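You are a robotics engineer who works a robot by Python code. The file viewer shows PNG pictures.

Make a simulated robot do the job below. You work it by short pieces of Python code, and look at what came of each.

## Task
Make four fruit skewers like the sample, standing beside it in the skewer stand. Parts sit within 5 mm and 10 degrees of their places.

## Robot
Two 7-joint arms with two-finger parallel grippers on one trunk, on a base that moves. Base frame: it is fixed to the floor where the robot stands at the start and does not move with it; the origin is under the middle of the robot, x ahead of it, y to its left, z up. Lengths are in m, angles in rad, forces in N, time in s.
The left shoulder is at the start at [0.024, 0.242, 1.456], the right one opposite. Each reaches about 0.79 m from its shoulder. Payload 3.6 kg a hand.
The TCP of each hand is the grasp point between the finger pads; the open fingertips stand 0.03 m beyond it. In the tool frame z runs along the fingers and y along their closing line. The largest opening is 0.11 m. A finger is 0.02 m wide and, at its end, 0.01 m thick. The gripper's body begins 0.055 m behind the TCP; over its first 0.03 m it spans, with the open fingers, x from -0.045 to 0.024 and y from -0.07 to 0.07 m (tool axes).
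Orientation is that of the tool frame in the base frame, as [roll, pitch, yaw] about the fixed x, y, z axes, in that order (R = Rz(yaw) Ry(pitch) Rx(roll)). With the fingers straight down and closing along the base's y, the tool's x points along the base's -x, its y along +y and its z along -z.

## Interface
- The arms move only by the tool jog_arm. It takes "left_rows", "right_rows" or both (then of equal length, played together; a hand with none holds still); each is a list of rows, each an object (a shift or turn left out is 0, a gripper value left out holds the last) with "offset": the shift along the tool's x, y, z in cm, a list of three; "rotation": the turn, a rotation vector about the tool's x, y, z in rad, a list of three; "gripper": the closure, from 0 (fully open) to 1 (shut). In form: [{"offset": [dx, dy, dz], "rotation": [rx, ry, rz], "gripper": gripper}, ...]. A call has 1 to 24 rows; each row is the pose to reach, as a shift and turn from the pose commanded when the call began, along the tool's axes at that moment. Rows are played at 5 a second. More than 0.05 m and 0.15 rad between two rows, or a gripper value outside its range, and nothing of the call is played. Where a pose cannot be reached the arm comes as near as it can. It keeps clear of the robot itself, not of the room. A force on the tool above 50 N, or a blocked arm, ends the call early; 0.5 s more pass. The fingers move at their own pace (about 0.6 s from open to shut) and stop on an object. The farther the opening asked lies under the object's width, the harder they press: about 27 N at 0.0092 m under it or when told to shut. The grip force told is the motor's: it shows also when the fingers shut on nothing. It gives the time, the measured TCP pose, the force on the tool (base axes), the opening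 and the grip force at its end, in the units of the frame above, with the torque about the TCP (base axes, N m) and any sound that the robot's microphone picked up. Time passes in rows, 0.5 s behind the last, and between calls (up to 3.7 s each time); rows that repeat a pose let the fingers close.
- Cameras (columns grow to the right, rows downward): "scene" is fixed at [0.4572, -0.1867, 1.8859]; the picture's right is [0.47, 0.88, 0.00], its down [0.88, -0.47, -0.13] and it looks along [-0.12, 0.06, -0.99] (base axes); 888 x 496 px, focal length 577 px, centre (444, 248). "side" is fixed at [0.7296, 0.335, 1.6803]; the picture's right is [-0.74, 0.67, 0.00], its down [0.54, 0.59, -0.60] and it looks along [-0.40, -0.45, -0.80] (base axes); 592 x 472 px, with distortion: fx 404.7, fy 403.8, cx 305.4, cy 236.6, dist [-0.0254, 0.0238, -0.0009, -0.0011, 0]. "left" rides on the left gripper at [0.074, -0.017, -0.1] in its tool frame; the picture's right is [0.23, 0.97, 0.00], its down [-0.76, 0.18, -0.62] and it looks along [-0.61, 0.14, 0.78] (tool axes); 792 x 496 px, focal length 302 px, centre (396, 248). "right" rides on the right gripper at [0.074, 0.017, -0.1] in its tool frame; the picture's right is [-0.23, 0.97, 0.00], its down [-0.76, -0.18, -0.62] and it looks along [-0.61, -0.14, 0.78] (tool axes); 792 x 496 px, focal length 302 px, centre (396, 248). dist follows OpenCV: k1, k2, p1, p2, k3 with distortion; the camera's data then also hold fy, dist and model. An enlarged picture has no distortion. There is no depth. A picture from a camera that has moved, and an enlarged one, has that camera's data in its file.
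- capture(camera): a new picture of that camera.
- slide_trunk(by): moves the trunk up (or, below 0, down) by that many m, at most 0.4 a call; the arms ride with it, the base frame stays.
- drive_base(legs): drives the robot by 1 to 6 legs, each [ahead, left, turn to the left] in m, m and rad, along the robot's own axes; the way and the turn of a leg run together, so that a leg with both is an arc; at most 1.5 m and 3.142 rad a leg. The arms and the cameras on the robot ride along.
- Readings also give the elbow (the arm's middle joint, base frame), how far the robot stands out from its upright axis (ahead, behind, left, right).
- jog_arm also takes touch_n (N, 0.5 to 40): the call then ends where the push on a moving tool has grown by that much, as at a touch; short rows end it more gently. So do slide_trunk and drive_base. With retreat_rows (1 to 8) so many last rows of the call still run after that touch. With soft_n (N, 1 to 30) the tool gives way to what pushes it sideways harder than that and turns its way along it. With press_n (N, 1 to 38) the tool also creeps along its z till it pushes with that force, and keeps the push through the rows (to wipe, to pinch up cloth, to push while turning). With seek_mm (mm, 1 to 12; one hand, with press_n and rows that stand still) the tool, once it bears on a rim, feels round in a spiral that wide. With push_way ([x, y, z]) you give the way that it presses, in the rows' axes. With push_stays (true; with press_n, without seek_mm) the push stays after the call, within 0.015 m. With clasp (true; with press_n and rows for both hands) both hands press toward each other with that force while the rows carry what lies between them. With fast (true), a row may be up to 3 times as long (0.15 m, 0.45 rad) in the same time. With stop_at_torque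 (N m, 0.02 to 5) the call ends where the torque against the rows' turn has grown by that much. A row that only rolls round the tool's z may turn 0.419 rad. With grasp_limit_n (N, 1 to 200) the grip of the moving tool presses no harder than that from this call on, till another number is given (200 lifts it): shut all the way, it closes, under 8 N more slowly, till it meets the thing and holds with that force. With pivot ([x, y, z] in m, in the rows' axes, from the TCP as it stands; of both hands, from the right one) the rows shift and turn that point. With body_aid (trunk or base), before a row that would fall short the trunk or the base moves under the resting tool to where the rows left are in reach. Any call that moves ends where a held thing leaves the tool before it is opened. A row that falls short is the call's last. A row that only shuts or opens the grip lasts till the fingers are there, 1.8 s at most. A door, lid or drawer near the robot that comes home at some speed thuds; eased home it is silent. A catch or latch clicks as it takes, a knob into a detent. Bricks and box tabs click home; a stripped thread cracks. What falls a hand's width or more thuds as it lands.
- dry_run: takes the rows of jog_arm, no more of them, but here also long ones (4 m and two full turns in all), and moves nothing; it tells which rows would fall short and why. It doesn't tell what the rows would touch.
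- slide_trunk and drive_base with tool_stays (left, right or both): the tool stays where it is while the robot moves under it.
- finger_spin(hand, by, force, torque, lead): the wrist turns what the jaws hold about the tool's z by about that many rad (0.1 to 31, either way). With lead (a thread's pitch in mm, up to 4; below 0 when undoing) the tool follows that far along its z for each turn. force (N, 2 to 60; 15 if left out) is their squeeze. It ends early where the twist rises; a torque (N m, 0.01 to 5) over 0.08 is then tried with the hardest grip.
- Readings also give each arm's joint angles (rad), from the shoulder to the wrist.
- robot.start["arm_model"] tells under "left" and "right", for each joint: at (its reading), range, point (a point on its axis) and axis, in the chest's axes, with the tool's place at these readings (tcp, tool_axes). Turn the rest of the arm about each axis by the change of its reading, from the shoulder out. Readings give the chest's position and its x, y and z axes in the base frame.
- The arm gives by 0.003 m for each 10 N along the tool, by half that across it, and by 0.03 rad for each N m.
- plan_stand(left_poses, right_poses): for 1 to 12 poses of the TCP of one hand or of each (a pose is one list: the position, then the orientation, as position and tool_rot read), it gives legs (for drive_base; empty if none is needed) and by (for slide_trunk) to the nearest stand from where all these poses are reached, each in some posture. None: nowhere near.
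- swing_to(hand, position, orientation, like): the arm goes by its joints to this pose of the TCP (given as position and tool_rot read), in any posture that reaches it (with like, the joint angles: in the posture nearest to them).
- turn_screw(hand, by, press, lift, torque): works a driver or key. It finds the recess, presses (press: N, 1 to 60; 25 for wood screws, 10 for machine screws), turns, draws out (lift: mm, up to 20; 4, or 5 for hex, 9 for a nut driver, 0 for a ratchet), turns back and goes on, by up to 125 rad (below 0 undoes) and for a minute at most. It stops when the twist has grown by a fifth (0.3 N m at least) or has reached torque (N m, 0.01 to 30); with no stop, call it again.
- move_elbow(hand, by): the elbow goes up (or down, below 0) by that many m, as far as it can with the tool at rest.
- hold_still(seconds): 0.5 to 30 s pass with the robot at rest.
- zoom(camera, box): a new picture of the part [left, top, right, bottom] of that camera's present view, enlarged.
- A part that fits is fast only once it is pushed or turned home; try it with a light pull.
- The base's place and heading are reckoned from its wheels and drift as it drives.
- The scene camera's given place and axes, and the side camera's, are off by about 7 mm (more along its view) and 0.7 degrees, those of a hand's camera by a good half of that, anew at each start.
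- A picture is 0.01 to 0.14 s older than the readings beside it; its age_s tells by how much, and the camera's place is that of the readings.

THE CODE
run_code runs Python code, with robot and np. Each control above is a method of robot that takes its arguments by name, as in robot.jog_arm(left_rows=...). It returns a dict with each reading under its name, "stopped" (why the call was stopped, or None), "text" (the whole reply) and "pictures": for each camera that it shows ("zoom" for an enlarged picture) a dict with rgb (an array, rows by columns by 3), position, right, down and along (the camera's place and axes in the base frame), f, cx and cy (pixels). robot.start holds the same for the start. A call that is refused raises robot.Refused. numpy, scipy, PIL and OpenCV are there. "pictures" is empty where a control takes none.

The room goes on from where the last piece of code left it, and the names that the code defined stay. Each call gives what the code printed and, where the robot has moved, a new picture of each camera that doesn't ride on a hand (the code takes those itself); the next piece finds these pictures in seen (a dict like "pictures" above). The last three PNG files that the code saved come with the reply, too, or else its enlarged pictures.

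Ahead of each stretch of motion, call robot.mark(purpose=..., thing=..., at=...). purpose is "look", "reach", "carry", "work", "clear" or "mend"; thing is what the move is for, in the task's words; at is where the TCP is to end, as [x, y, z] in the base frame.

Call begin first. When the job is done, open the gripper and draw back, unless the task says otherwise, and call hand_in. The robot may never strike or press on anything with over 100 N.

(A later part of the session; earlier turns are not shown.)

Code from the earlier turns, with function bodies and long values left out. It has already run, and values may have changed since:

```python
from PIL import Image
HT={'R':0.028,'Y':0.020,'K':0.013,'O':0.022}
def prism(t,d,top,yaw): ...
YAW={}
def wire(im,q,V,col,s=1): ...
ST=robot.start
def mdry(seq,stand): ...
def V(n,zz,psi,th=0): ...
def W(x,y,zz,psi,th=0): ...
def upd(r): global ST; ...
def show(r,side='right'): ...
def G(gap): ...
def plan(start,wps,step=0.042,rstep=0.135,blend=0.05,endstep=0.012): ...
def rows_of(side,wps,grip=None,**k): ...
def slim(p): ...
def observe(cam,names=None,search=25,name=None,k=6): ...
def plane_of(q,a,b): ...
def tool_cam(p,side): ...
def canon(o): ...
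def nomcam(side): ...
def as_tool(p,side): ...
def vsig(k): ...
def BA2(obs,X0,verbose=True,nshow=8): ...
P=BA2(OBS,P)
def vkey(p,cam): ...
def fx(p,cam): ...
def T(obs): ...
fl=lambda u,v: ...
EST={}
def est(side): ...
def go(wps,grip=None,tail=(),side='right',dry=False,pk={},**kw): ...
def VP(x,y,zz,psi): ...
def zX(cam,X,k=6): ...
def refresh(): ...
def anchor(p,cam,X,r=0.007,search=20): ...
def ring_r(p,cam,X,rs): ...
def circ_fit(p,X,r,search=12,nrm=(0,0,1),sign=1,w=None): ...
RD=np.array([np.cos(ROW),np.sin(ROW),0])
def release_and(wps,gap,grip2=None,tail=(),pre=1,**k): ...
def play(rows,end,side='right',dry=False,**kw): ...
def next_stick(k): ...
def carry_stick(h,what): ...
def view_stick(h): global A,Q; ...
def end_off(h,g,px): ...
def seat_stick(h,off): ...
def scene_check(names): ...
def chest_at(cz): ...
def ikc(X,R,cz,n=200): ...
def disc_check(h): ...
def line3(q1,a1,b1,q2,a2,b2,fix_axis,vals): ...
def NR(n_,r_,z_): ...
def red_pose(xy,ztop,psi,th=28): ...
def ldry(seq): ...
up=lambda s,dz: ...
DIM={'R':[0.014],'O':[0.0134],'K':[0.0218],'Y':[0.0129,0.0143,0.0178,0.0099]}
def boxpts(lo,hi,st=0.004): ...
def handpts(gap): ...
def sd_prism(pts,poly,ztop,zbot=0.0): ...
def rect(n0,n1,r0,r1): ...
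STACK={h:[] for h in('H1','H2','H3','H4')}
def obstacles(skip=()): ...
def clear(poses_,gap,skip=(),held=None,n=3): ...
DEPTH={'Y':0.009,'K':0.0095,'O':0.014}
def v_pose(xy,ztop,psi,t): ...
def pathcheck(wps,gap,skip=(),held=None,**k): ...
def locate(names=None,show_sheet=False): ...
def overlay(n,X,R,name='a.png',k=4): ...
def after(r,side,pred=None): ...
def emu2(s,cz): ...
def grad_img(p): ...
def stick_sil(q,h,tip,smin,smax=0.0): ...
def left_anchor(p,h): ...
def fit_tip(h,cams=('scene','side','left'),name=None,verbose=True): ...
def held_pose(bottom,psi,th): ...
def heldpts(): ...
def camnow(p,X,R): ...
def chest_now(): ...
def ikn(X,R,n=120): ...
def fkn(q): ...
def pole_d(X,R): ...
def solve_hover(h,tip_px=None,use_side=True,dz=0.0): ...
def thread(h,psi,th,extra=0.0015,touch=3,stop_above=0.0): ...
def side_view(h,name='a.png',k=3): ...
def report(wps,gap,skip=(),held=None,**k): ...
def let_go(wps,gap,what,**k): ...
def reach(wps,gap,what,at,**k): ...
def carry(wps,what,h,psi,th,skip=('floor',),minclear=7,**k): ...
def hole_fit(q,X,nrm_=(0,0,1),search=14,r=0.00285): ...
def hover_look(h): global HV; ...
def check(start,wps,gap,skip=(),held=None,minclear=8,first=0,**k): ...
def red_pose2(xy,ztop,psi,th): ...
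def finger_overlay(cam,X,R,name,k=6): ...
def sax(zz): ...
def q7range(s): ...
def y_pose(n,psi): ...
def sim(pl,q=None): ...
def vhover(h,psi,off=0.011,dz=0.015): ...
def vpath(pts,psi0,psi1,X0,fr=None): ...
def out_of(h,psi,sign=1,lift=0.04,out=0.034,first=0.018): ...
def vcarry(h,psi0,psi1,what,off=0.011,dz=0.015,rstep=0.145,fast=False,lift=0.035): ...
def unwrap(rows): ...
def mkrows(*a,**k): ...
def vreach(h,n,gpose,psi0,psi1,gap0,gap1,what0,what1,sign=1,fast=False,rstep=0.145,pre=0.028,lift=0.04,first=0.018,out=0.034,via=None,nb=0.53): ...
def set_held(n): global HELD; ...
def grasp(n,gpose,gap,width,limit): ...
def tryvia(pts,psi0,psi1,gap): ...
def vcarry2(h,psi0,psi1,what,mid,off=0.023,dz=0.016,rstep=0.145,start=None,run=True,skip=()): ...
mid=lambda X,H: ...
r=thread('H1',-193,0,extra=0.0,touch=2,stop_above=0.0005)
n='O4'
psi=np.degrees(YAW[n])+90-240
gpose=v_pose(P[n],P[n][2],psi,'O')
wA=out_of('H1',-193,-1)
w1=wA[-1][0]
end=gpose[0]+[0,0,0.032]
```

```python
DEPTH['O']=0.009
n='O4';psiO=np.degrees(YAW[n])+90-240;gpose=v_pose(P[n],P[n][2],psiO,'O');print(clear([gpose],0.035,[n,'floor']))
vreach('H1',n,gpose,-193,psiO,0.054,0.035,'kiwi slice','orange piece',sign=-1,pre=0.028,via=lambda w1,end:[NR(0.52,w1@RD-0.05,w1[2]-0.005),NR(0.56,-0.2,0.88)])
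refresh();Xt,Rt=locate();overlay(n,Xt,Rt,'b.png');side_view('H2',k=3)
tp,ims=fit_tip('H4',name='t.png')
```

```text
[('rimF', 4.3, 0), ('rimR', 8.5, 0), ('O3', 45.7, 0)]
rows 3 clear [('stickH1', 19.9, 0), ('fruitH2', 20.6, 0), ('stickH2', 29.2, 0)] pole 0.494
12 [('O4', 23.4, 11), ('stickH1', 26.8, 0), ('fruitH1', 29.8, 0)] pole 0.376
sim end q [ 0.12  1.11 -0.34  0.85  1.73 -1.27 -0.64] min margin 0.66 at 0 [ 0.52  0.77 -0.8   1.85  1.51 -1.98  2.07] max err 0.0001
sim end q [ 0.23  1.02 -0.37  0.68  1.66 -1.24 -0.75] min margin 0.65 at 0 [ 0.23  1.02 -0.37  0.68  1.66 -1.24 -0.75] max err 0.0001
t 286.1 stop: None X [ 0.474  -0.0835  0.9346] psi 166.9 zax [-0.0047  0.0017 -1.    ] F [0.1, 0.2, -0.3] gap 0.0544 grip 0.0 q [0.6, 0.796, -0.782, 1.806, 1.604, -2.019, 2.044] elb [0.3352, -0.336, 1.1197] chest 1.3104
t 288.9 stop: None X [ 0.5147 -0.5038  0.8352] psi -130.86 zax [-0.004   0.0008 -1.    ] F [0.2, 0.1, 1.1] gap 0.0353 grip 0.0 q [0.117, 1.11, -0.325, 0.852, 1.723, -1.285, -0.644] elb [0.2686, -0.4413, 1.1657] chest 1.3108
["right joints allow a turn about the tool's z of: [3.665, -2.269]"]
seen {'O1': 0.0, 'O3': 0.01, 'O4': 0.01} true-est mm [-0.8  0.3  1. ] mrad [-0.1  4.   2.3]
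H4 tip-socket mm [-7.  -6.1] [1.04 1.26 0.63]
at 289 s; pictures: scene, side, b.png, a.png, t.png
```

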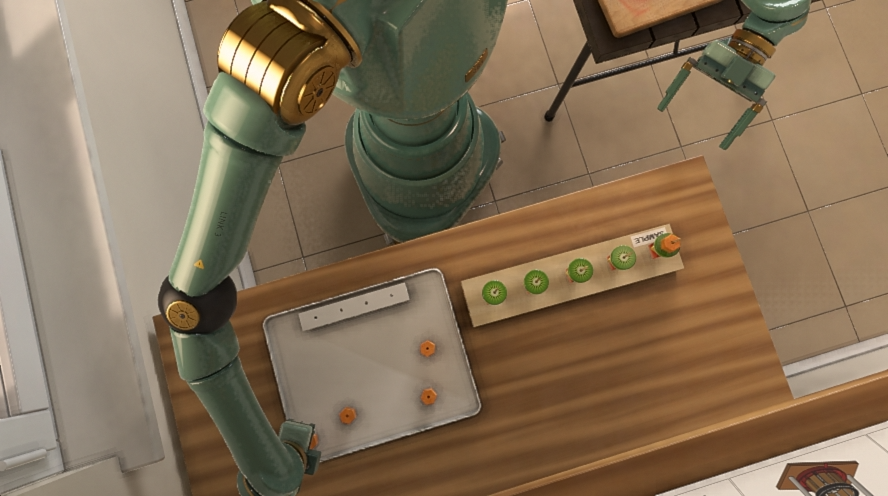

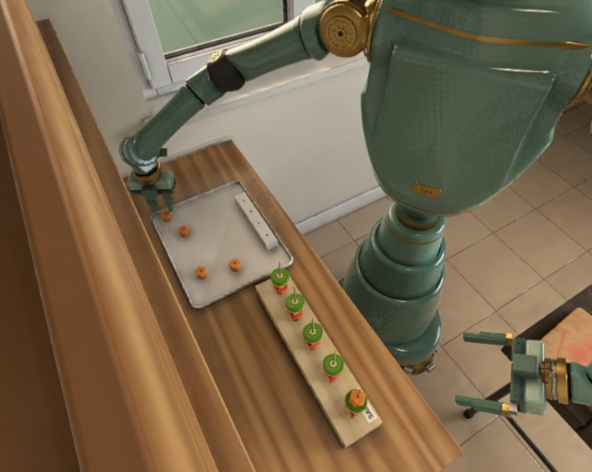

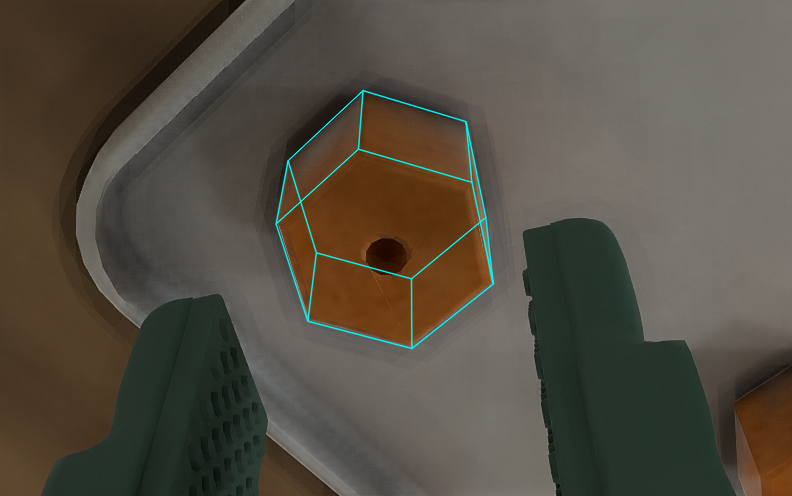

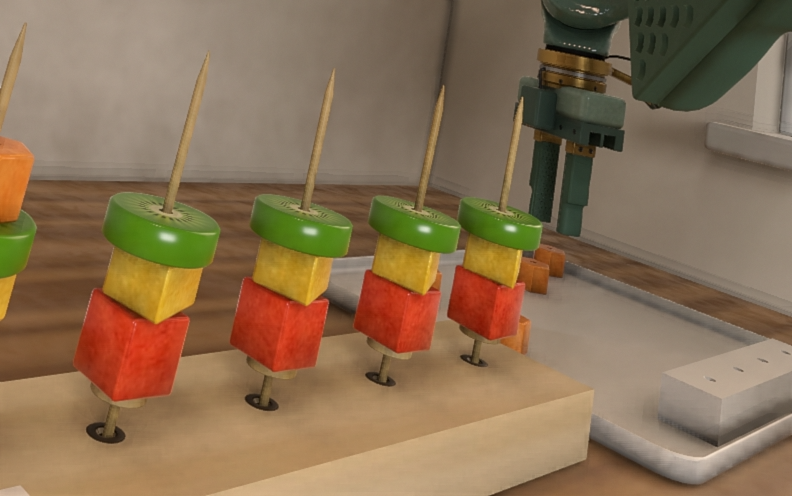

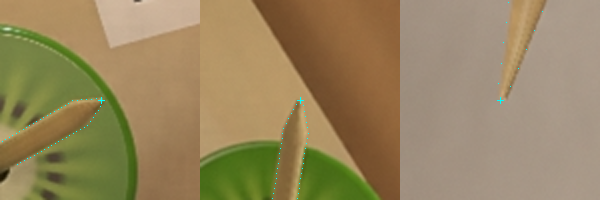

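```python
def grasp(n,gpose,gap,width,limit):
    EST['right']=(Xt,Rt);print('clear',clear([gpose],gap,[n]))
    r=go([(gpose[0]+[0,0,0.014],gpose[1]),gpose],grip=G(gap),tail=[1.0,1.0],pk=dict(step=0.016,blend=0.005,endstep=0.008),grasp_limit_n=limit)
    assert not r['stopped'] and abs(ST['right_finger_gap']-width)<0.0025 and ST['right_grip_force']>0.8,'grasp is off'
    set_held(n)
grasp('O4',gpose,0.035,0.0255,4)
refresh();X,R=est('right');p=zX('right',P['O4'],4);im=p['rgb'].copy();wire(im,camnow(p,X,R),prism('O',DIM['O'],P['O4'],YAW['O4']),(0,255,255));Image.fromarray(im).save('b.png')
```

```text
clear [('rimF', 4.3, 0), ('rimR', 8.5, 0), ('floor', 13.0, 0)]
t 290.9 stop: None X [ 0.5155 -0.5016  0.8051] psi -131.32 zax [ 0.0042 -0.0037 -1.    ] F [0.5, 0.2, 0.6] gap 0.0266 grip 2.6 q [0.23, 1.009, -0.351, 0.679, 1.644, -1.243, -0.74] elb [0.2812, -0.4188, 1.1461] chest 1.3108
["right joints allow a turn about the tool's z of: [3.665, -2.269]"]
at 291 s; pictures: scene, side, b.png
```

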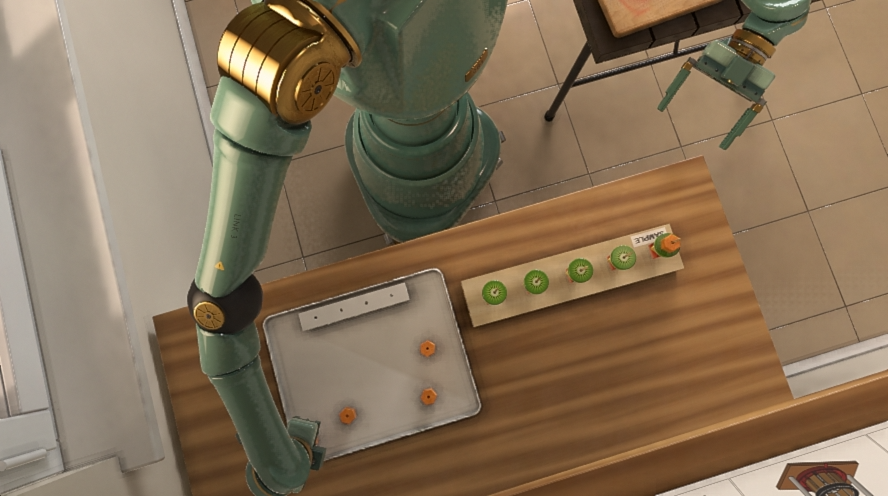

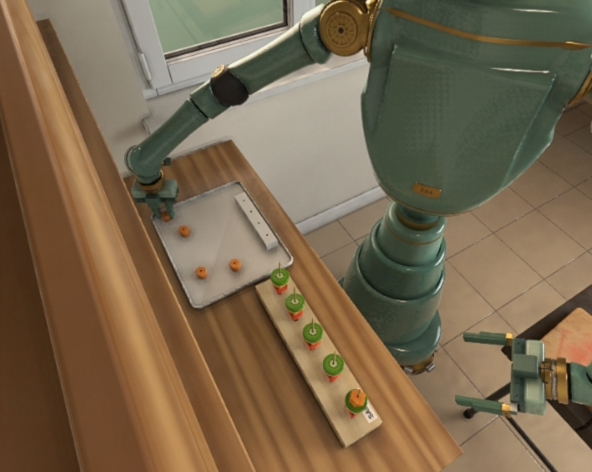

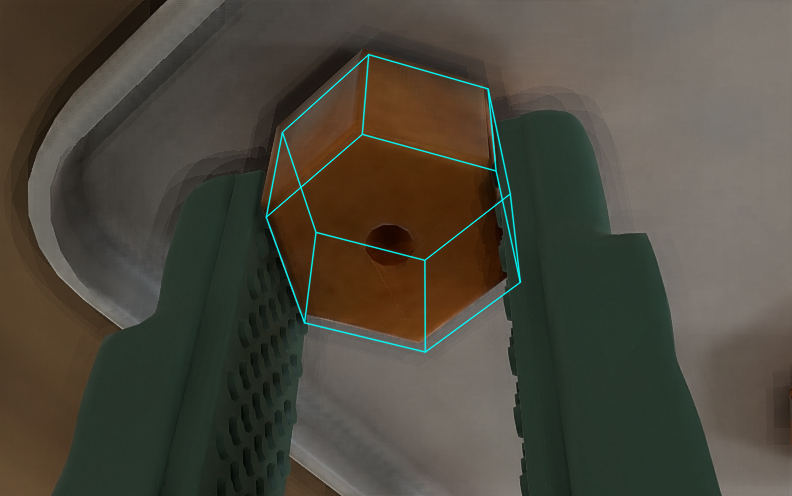

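```python
tp,ims=fit_tip('H4')
r=vcarry('H4',psiO,-205.5,'orange piece',off=0.016,dz=0.015,lift=0.04)
```

```text
H4 tip-socket mm [-7.  -6.1] [1.04 1.28 0.63]
sim end q [ 1.08  0.14 -0.99  1.11  1.59 -2.12  2.36] min margin 0.54 at 18 [ 1.08  0.14 -0.99  1.11  1.59 -2.12  2.36] max err 0.0
sim end q [ 1.01  0.05 -1.02  0.89  1.37 -1.84  2.15] min margin 0.45 at 0 [ 1.01  0.05 -1.02  0.89  1.37 -1.84  2.15] max err 0.0
rows 19 clear [('stickH4', 15.0, 17), ('stickH3', 18.8, 15), ('stickH2', 29.4, 13)] pole 0.364
t 295.2 stop: None X [0.5086 0.1506 0.9913] psi 154.18 zax [ 0.0007  0.0014 -1.    ] F [-0.1, -0.3, -0.4] gap 0.0266 grip 2.6 q [1.093, 0.145, -1.002, 1.098, 1.592, -2.094, 2.351] elb [0.379, -0.108, 1.1648] chest 1.3113
at 295 s; pictures: scene, side, 1138_zoom.png, 1139_zoom.png, 1140_zoom.png
```

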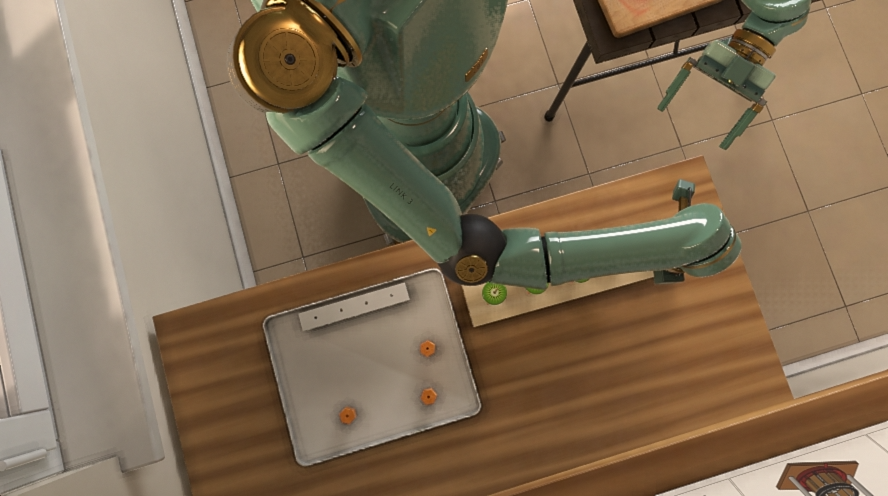

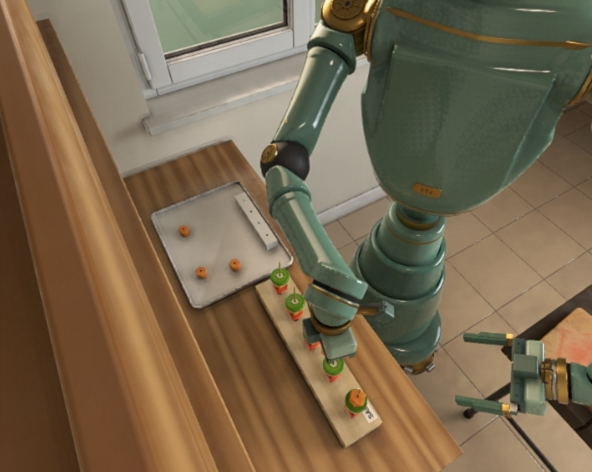

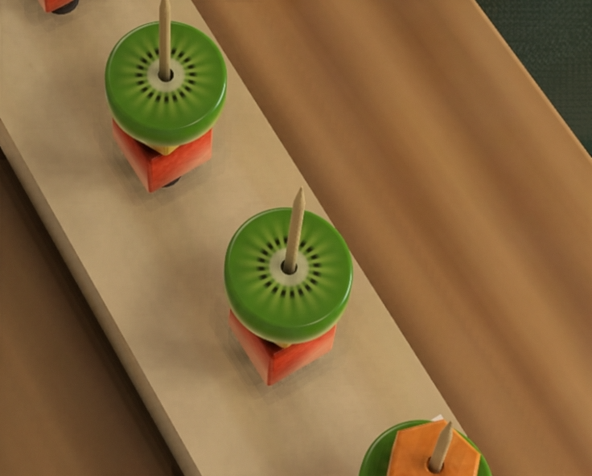

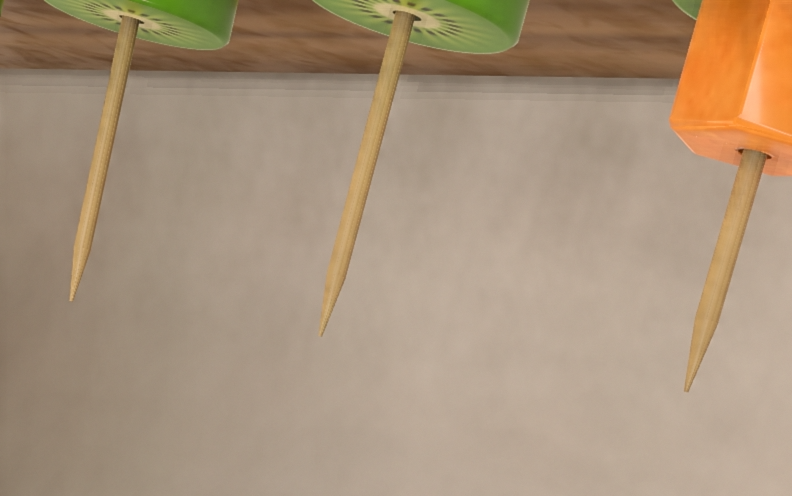

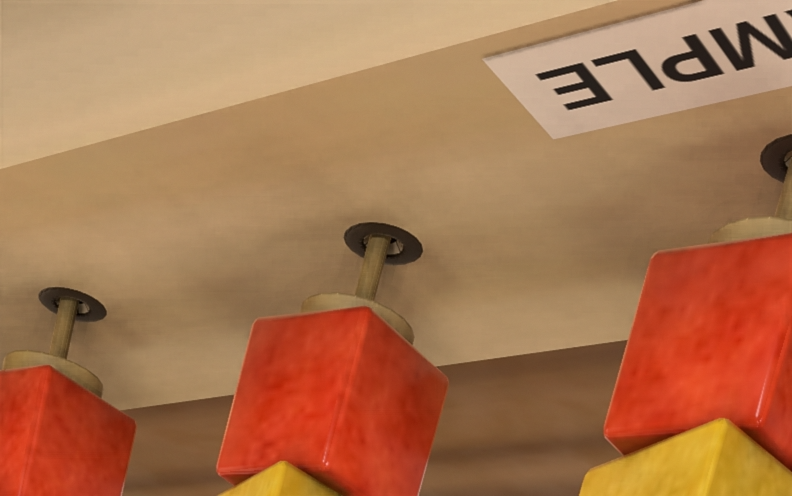

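```python
hover_look('H4')
```

```text
hole in hand moved mm [ 1.24 -0.47 -0.  ] score 0.78
side hole off px [-5.4 -2.4] 0.15 -> mm at that height [ 0.7 -1.7  0. ]
at 295 s; pictures: s.png
```

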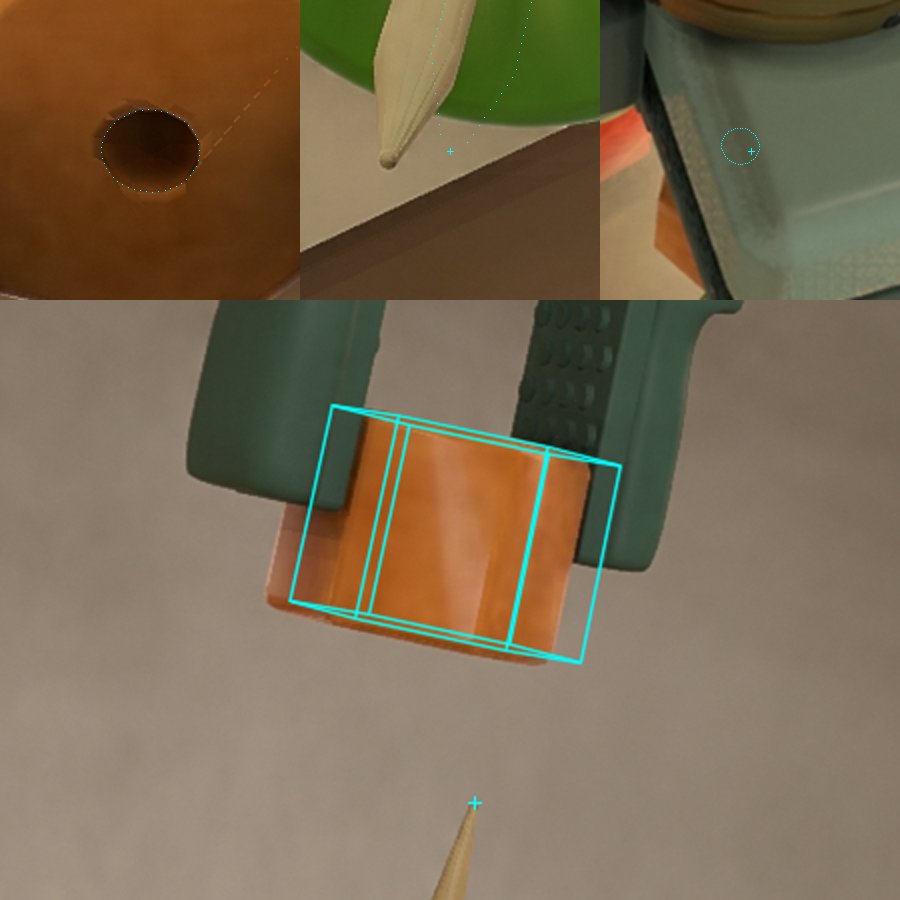

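```python
solve_hover('H4',(388,160),use_side=False,dz=-0.001)
print(HV['ql']['right'])
```

```text
right says [1.4 2.4 0. ]
hand correction mm [ 1.64  2.07 -1.01]
[ 0.8075  0.5538 -0.2031]
at 295 s; pictures: none, as the robot has not moved
```

```python
r=thread('H4',-205.5,0,extra=0.0,touch=2,stop_above=0.0003)
print(r['stopped'], ST['right_finger_gap'])
side_view('H4',k=4)
```

```text
t 299.5 stop: None X [0.5004 0.1605 0.9161] psi 154.18 zax [ 0.0038  0.001  -1.    ] F [0.0, 0.3, 0.7] gap 0.0266 grip 2.8 q [1.016, 0.061, -1.038, 0.902, 1.382, -1.829, 2.152] elb [0.3568, -0.0879, 1.1417] chest 1.3113
bottom above seat by reading mm 0.3 rows 14
None 0.0266
at 299 s; pictures: scene, side, a.png
```

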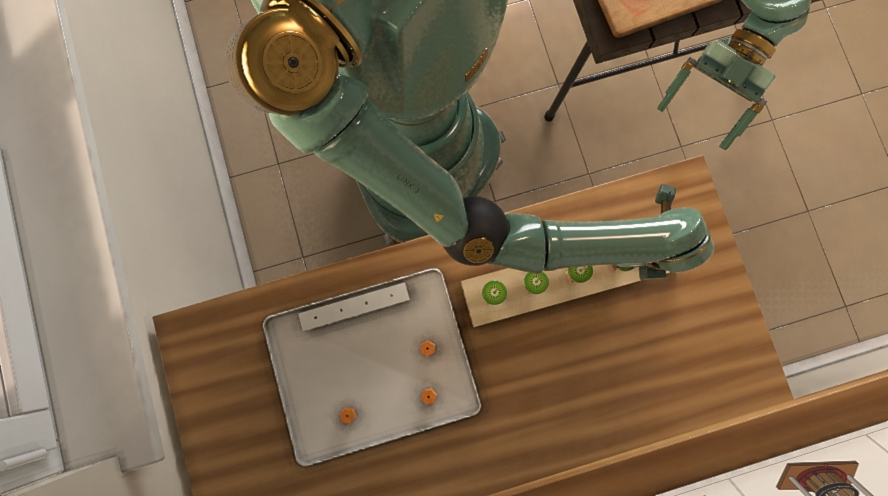

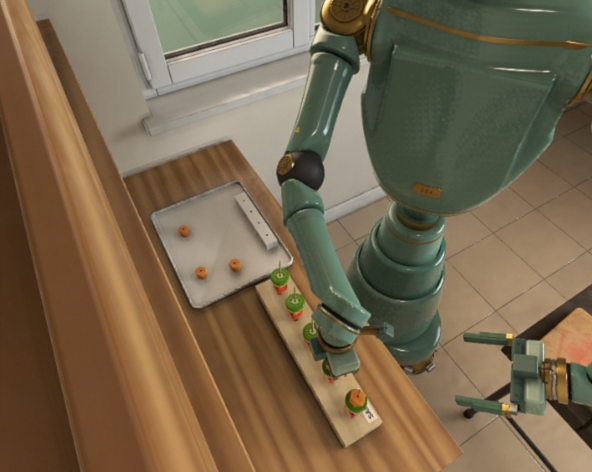

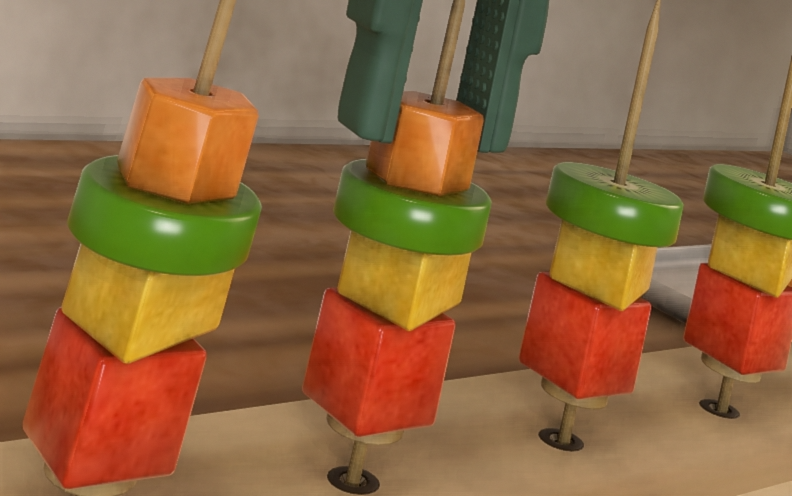

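```python
STACK['H4'].append('O');HELD=None
DEPTH['O']=0.011
n='O3';psiO=np.degrees(YAW[n])+90-300;gpose=v_pose(P[n],P[n][2],psiO,'O');print(psiO,clear([gpose],0.038,[n,'floor']))
vreach('H4',n,gpose,-205.5,psiO,0.040,0.038,'orange piece','orange piece',sign=-1,pre=0.03,via=lambda w1,end:[NR(0.53,w1@RD-0.04,w1[2]),NR(0.54,-0.05,0.905)])
refresh();Xt,Rt=locate();overlay(n,Xt,Rt,'b.png');side_view('H4',k=3)
tp,ims=fit_tip('H3',name='t.png')
```

```text
-191.1 [('rimF', 47.8, 0), ('rimR', 81.2, 0), ('O2', 95.3, 0)]
rows 3 clear [('stickH4', 12.4, 0), ('fruitH5', 27.5, 0), ('fruitH3', 36.5, 0)] pole 0.71
16 [('O3', 20.1, 15), ('fruitH4', 34.7, 0), ('stickH4', 35.7, 0)] pole 0.391
sim end q [ 0.16  1.23 -0.64  1.21  1.7  -1.13  0.77] min margin 0.47 at 0 [ 1.04  0.07 -1.03  0.92  1.42 -1.88  2.18] max err 0.0002
sim end q [ 0.2   1.13 -0.65  1.09  1.66 -1.11  0.7 ] min margin 1.06 at 0 [ 0.2   1.13 -0.65  1.09  1.66 -1.11  0.7 ] max err 0.0
t 300.9 stop: None X [0.5298 0.1461 0.956 ] psi 154.18 zax [ 0.002   0.0019 -1.    ] F [-0.4, -0.4, 0.3] gap 0.0407 grip 0.0 q [1.079, 0.108, -0.988, 0.922, 1.466, -1.936, 2.152] elb [0.3712, -0.0976, 1.1603] chest 1.3113
t 304.6 stop: None X [ 0.507  -0.4207  0.8349] psi 168.79 zax [ 0.0036 -0.0023 -1.    ] F [0.0, -0.7, -0.1] gap 0.0375 grip 0.1 q [0.152, 1.234, -0.642, 1.216, 1.703, -1.124, 0.766] elb [0.2749, -0.4546, 1.1942] chest 1.3113
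["right joints allow a turn about the tool's z of: [2.269, -3.665]"]
seen {'O2': 0.01, 'O3': 0.01} true-est mm [-0.1  0.5  0.6] mrad [ 0.5 -0.9 -1.6]
H3 tip-socket mm [-3.5 -6.6] [1.12 1.14 0.63]
at 305 s; pictures: scene, side, b.png, a.png, t.png
```

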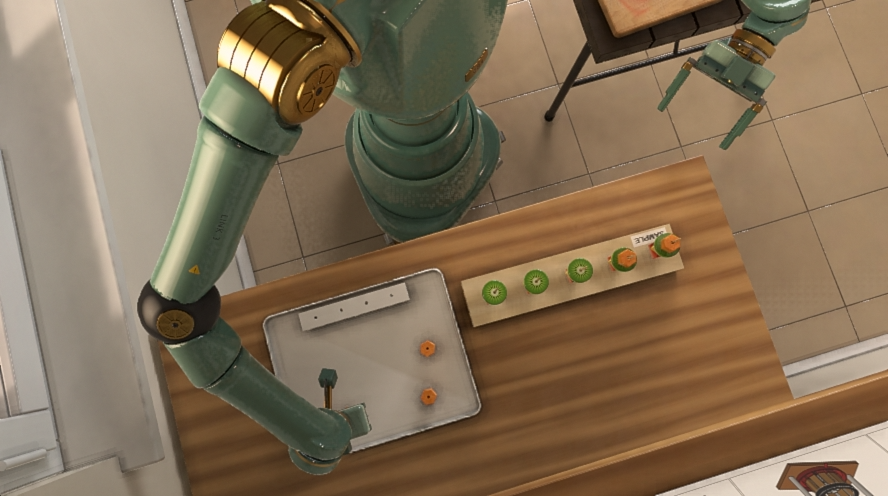

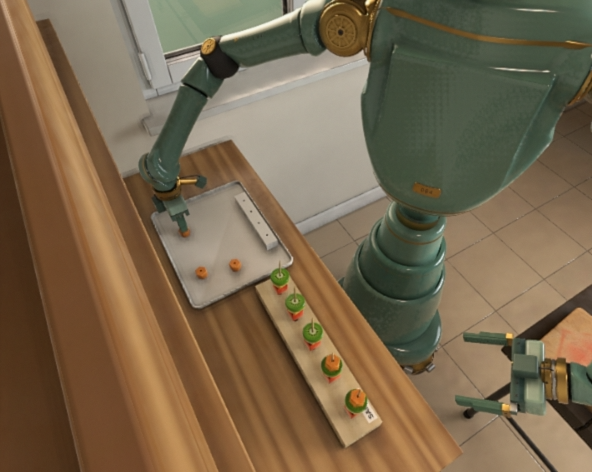

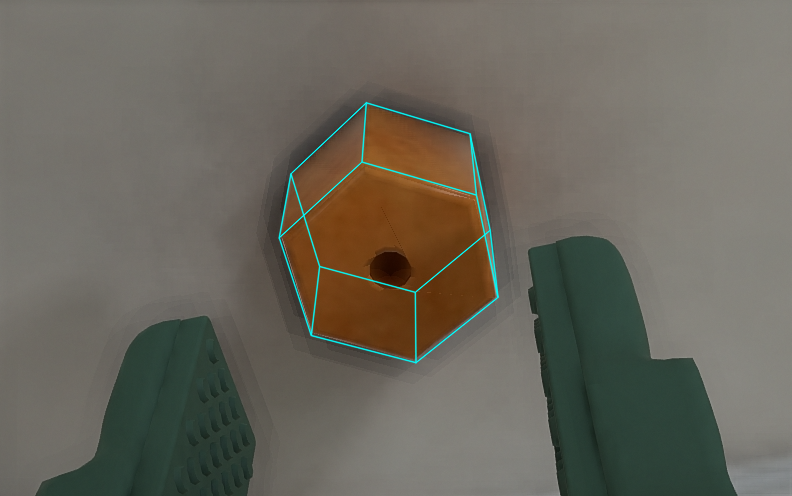

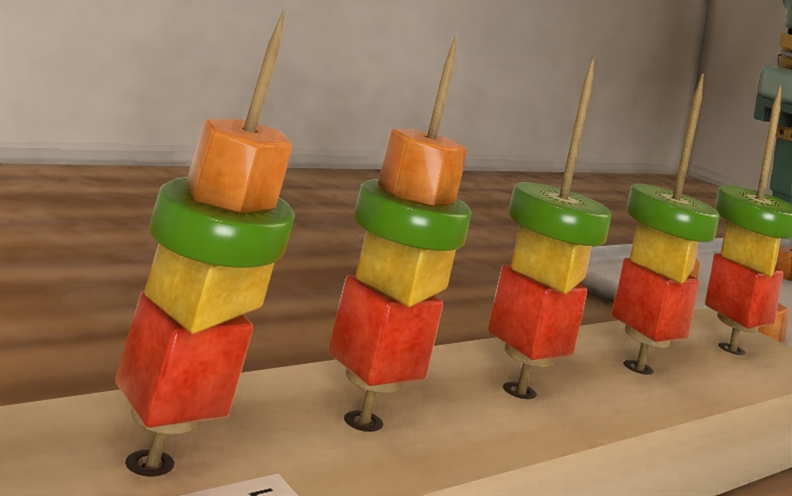

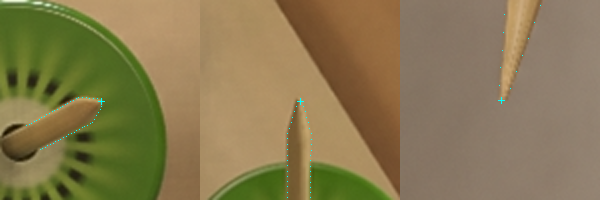

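```python
grasp('O3',gpose,0.038,0.0262,4)
r=vcarry('H3',psiO,-205.5,'orange piece',off=0.016,dz=0.015,lift=0.04)
```

```text
clear [('floor', 11.0, 0), ('rimF', 47.8, 0), ('rimR', 81.2, 0)]
t 306.6 stop: None X [ 0.507  -0.4196  0.8038] psi 168.74 zax [ 0.0007 -0.0018 -1.    ] F [0.8, 1.0, 0.5] gap 0.0263 grip 3.2 q [0.192, 1.134, -0.651, 1.091, 1.66, -1.112, 0.696] elb [0.2754, -0.4372, 1.1654] chest 1.3113
["right joints allow a turn about the tool's z of: [2.269, -3.665]"]
sim end q [ 1.    0.43 -1.03  1.49  1.73 -2.15  2.49] min margin 0.51 at 14 [ 1.    0.43 -1.03  1.49  1.73 -2.15  2.49] max err 0.0002
sim end q [ 0.88  0.34 -1.04  1.34  1.48 -1.95  2.32] min margin 0.69 at 0 [ 0.88  0.34 -1.04  1.34  1.48 -1.95  2.32] max err 0.0
rows 15 clear [('stickH3', 15.0, 13), ('stickH2', 20.8, 11), ('stickH1', 33.6, 9)] pole 0.378
t 310.1 stop: None X [0.4894 0.068  0.992 ] psi 154.58 zax [-0.0007 -0.0014 -1.    ] F [0.7, 1.1, -0.5] gap 0.0263 grip 2.9 q [1.004, 0.442, -1.038, 1.51, 1.74, -2.155, 2.494] elb [0.3926, -0.2002, 1.1492] chest 1.3111
at 310 s; pictures: scene, side
```

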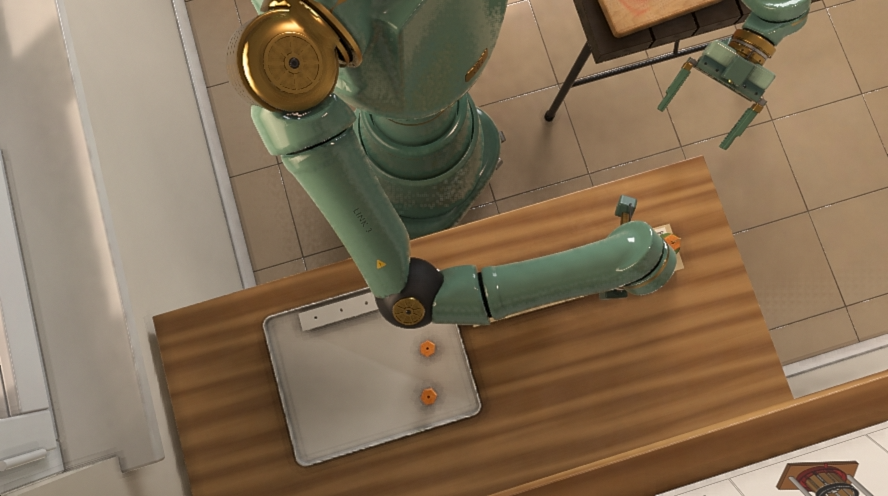

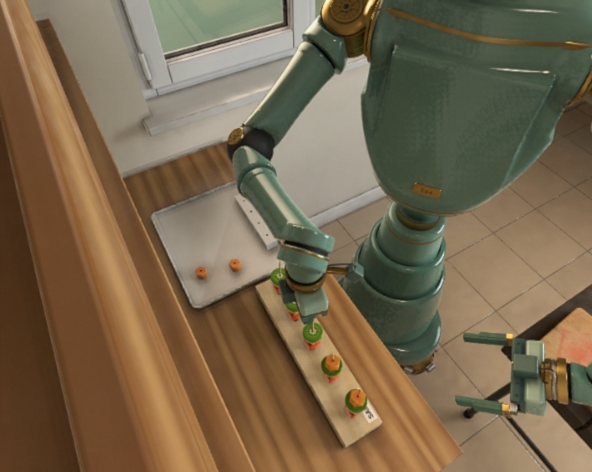

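```python
hover_look('H3')
```

```text
hole in hand moved mm [ 0.43 -0.31  0.  ] score 0.76
side hole off px [-9.  11.1] 0.13 -> mm at that height [4.8 1.  0. ]
at 310 s; pictures: s.png
```

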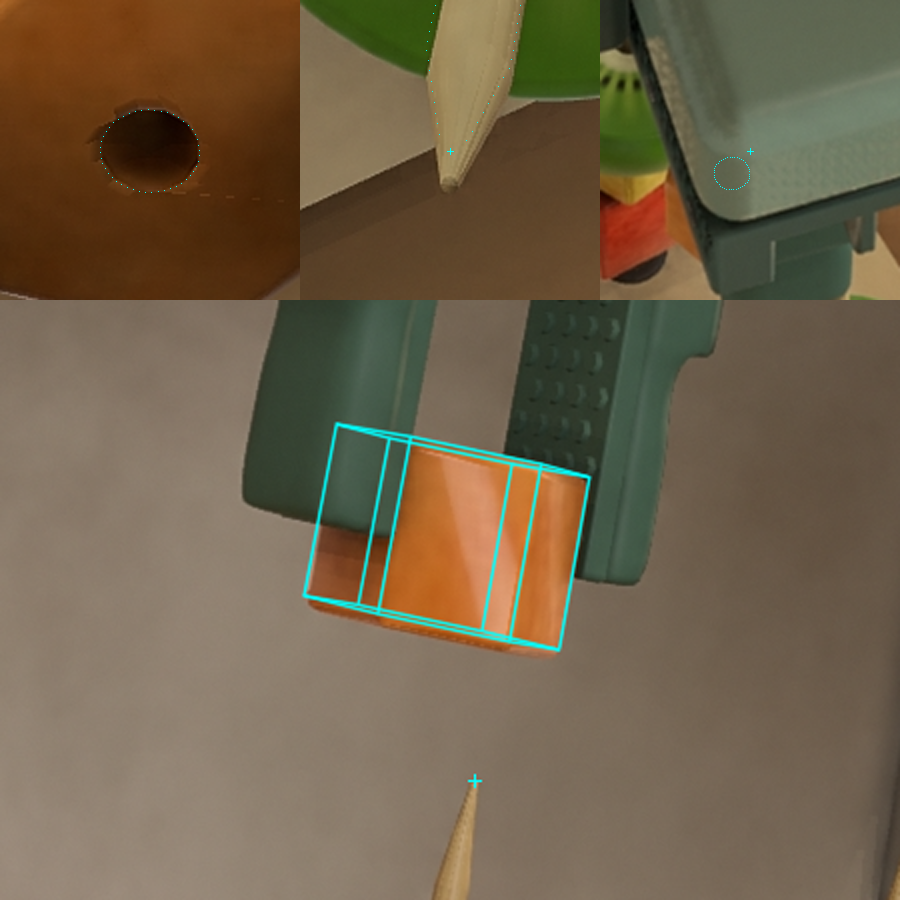

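```python
solve_hover('H3',(449,185),use_side=False,dz=-0.0011)
r=thread('H3',-205.5,0,extra=0.0,touch=2,stop_above=0.0003)
print(r['stopped'], ST['right_finger_gap'])
side_view('H3',k=4)
```

```text
right says [-1.2  1.   0. ]
hand correction mm [-0.83  0.7  -1.12]
t 314.8 stop: stopped in row 14 (right hand): the force on the tool changed by as much as was asked; the commanded pose now lies on the row's line, as far along as the tool got X [0.4806 0.0833 0.9155] psi 154.7 zax [ 0.0003  0.0005 -1.    ] F [0.1, -0.4, 0.8] gap 0.0263 grip 3.4 q [0.88, 0.347, -1.031, 1.354, 1.484, -1.957, 2.314] elb [0.3611, -0.1808, 1.1135] chest 1.3106
bottom above seat by reading mm 1.7 rows 14
stopped in row 14 (right hand): the force on the tool changed by as much as was asked; the commanded pose now lies on the row's line, as far along as the tool got 0.0263
at 315 s; pictures: scene, side, a.png
```

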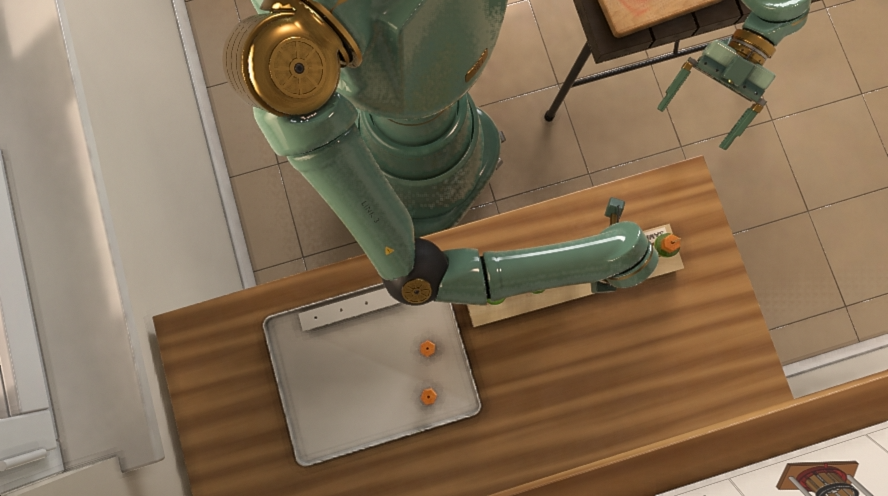

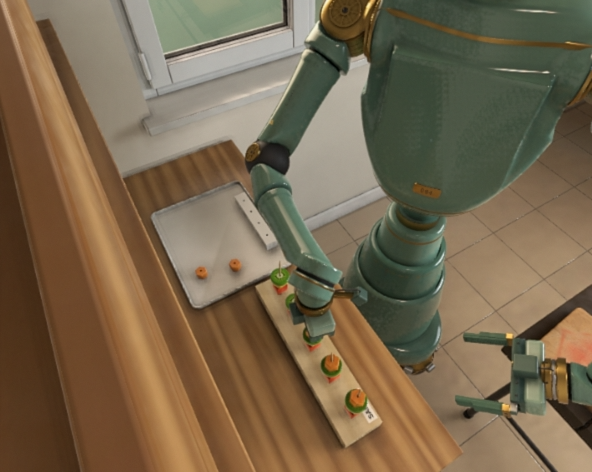

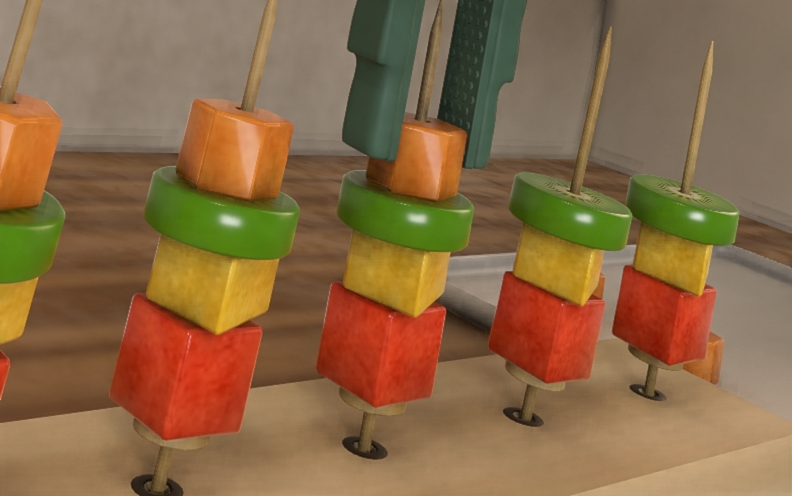

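```python
STACK['H3'].append('O');HELD=None
n='O2';psiO=np.degrees(YAW[n])+90-300;gpose=v_pose(P[n],P[n][2],psiO,'O');print(psiO,clear([gpose],0.038,[n,'floor']))
vreach('H3',n,gpose,-205.5,psiO,0.040,0.038,'orange piece','orange piece',sign=-1,pre=0.03,via=lambda w1,end:[NR(0.53,w1@RD-0.04,w1[2]),NR(0.565,-0.03,0.90)])
refresh();Xt,Rt=locate();overlay(n,Xt,Rt,'b.png');side_view('H3',k=3)
tp,ims=fit_tip('H2',name='t.png')
```

```text
-169.29999999999998 [('rimF', 30.1, 0), ('O1', 51.7, 0), ('rimL', 53.2, 0)]
rows 3 clear [('stickH3', 12.4, 0), ('fruitH4', 27.4, 0), ('fruitH2', 36.1, 0)] pole 0.631
11 [('O2', 20.1, 10), ('fruitH3', 33.4, 0), ('stickH3', 34.1, 0)] pole 0.467
sim end q [ 0.47  0.96 -0.73  1.25  1.49 -1.43  0.78] min margin 0.65 at 0 [ 0.91  0.36 -1.03  1.38  1.53 -2.01  2.35] max err 0.0002
sim end q [ 0.47  0.89 -0.73  1.14  1.44 -1.36  0.7 ] min margin 1.1 at 0 [ 0.47  0.89 -0.73  1.14  1.44 -1.36  0.7 ] max err 0.0
t 316.2 stop: None X [0.5117 0.0684 0.9556] psi 154.7 zax [-0.0016  0.0014 -1.    ] F [1.2, 0.2, -0.6] gap 0.0403 grip 0.1 q [0.956, 0.391, -0.998, 1.353, 1.595, -2.044, 2.309] elb [0.3815, -0.1915, 1.1352] chest 1.3106
t 319.0 stop: None X [ 0.5509 -0.2696  0.8331] psi -169.31 zax [-0.0011  0.0004 -1.    ] F [0.2, -0.6, 0.0] gap 0.0376 grip 0.0 q [0.48, 0.963, -0.749, 1.248, 1.497, -1.415, 0.771] elb [0.3125, -0.3887, 1.1403] chest 1.3106
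["right joints allow a turn about the tool's z of: [2.269, -3.665]"]
seen {'O2': 0.01} true-est mm [ 1.6  0.4 -1.4] mrad [ 0.8  1.7 -0.8]
H2 tip-socket mm [-8.  -5.8] [1.11 1.16 0.87]
at 319 s; pictures: scene, side, b.png, a.png, t.png
```

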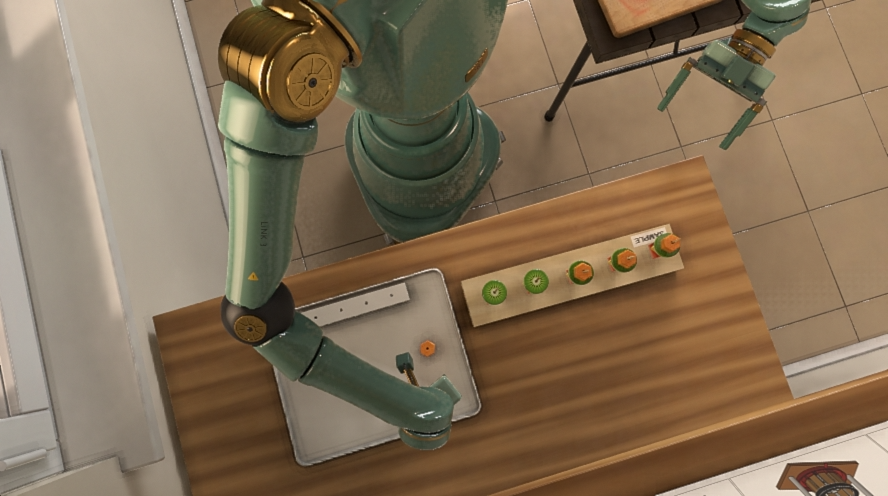

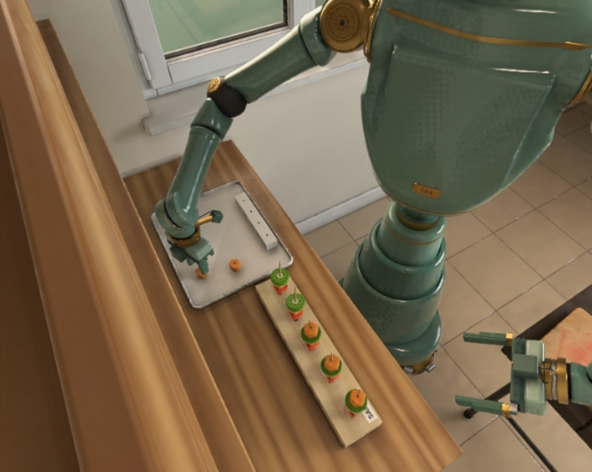

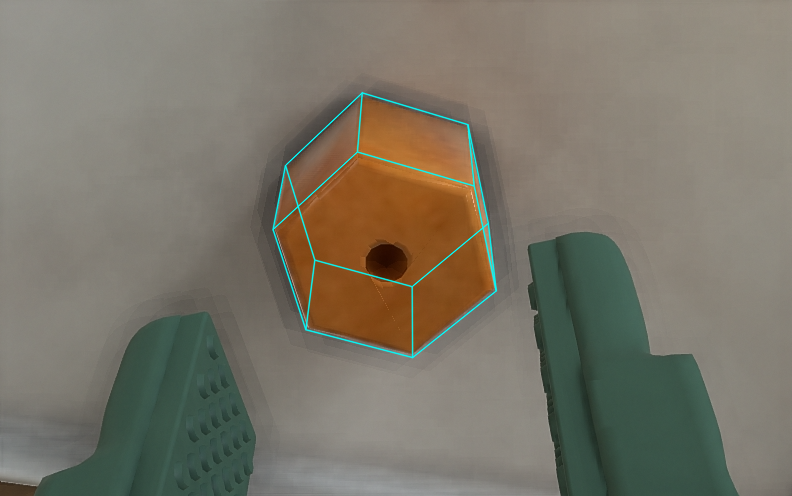

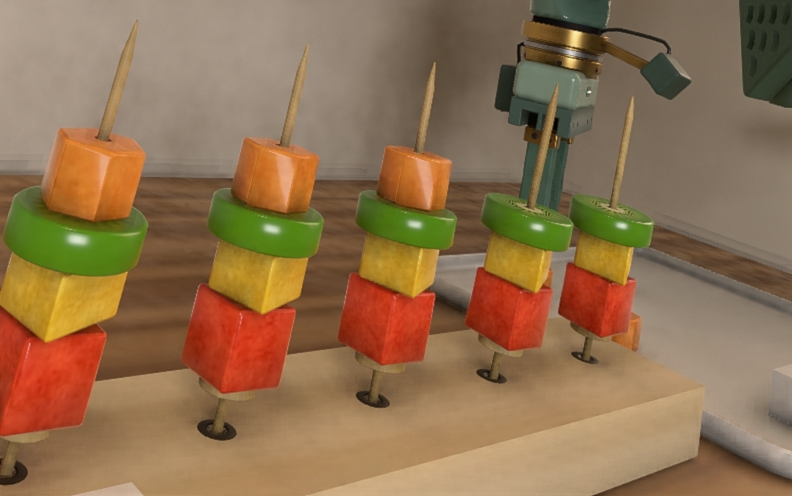

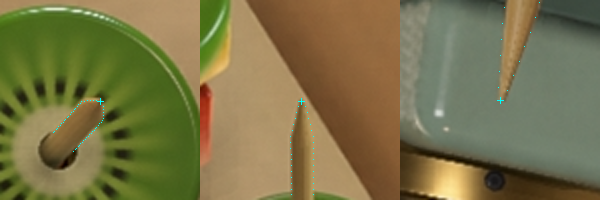

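```python
grasp('O2',gpose,0.038,0.0262,4)
r=vcarry('H2',psiO,-205.5,'orange piece',off=0.016,dz=0.015,lift=0.04)
```

```text
clear [('floor', 11.0, 0), ('rimF', 30.1, 0), ('O1', 51.7, 0)]
t 321.0 stop: None X [ 0.5468 -0.269   0.8037] psi -169.31 zax [-0.0007 -0.0018 -1.    ] F [-0.2, -0.2, -0.4] gap 0.0263 grip 2.6 q [0.473, 0.902, -0.757, 1.152, 1.449, -1.351, 0.71] elb [0.3079, -0.3722, 1.1242] chest 1.3106
["right joints allow a turn about the tool's z of: [2.269, -3.665]"]
sim end q [ 0.93  0.7  -1.05  1.8   1.79 -2.11  2.52] min margin 0.48 at 10 [ 0.93  0.7  -1.05  1.8   1.79 -2.11  2.52] max err 0.0001
sim end q [ 0.79  0.6  -1.04  1.65  1.54 -1.94  2.36] min margin 0.64 at 0 [ 0.79  0.6  -1.04  1.65  1.54 -1.94  2.36] max err 0.0
rows 11 clear [('stickH2', 15.0, 9), ('stickH1', 27.9, 7), ('O1', 55.4, 0)] pole 0.444
t 323.8 stop: None X [ 0.4652 -0.0101  0.9899] psi 154.81 zax [ 0.0007  0.0014 -1.    ] F [0.5, -0.1, -0.7] gap 0.0263 grip 2.8 q [0.922, 0.703, -1.044, 1.808, 1.785, -2.105, 2.524] elb [0.3796, -0.286, 1.1565] chest 1.3094
at 324 s; pictures: scene, side
```

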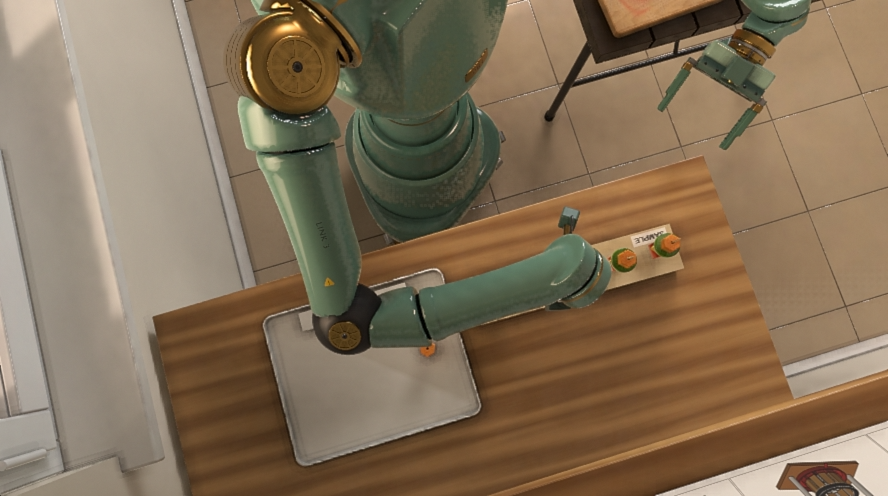

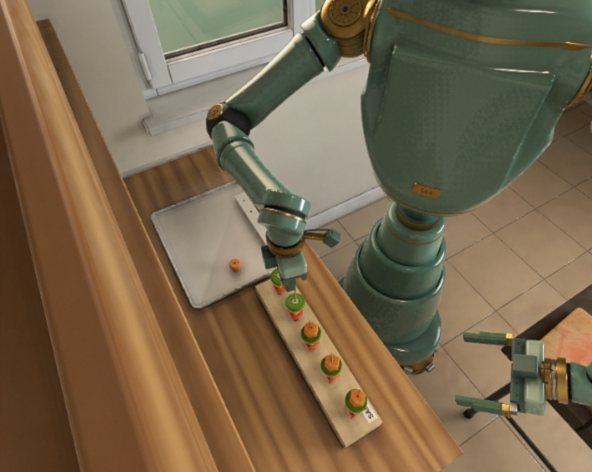

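```python
hover_look('H2')
```

```text
hole in hand moved mm [-1.62 -0.42 -0.  ] score 0.7
side hole off px [9. 3.] 0.19 -> mm at that height [-1.5  3.   0. ]
at 324 s; pictures: s.png
```

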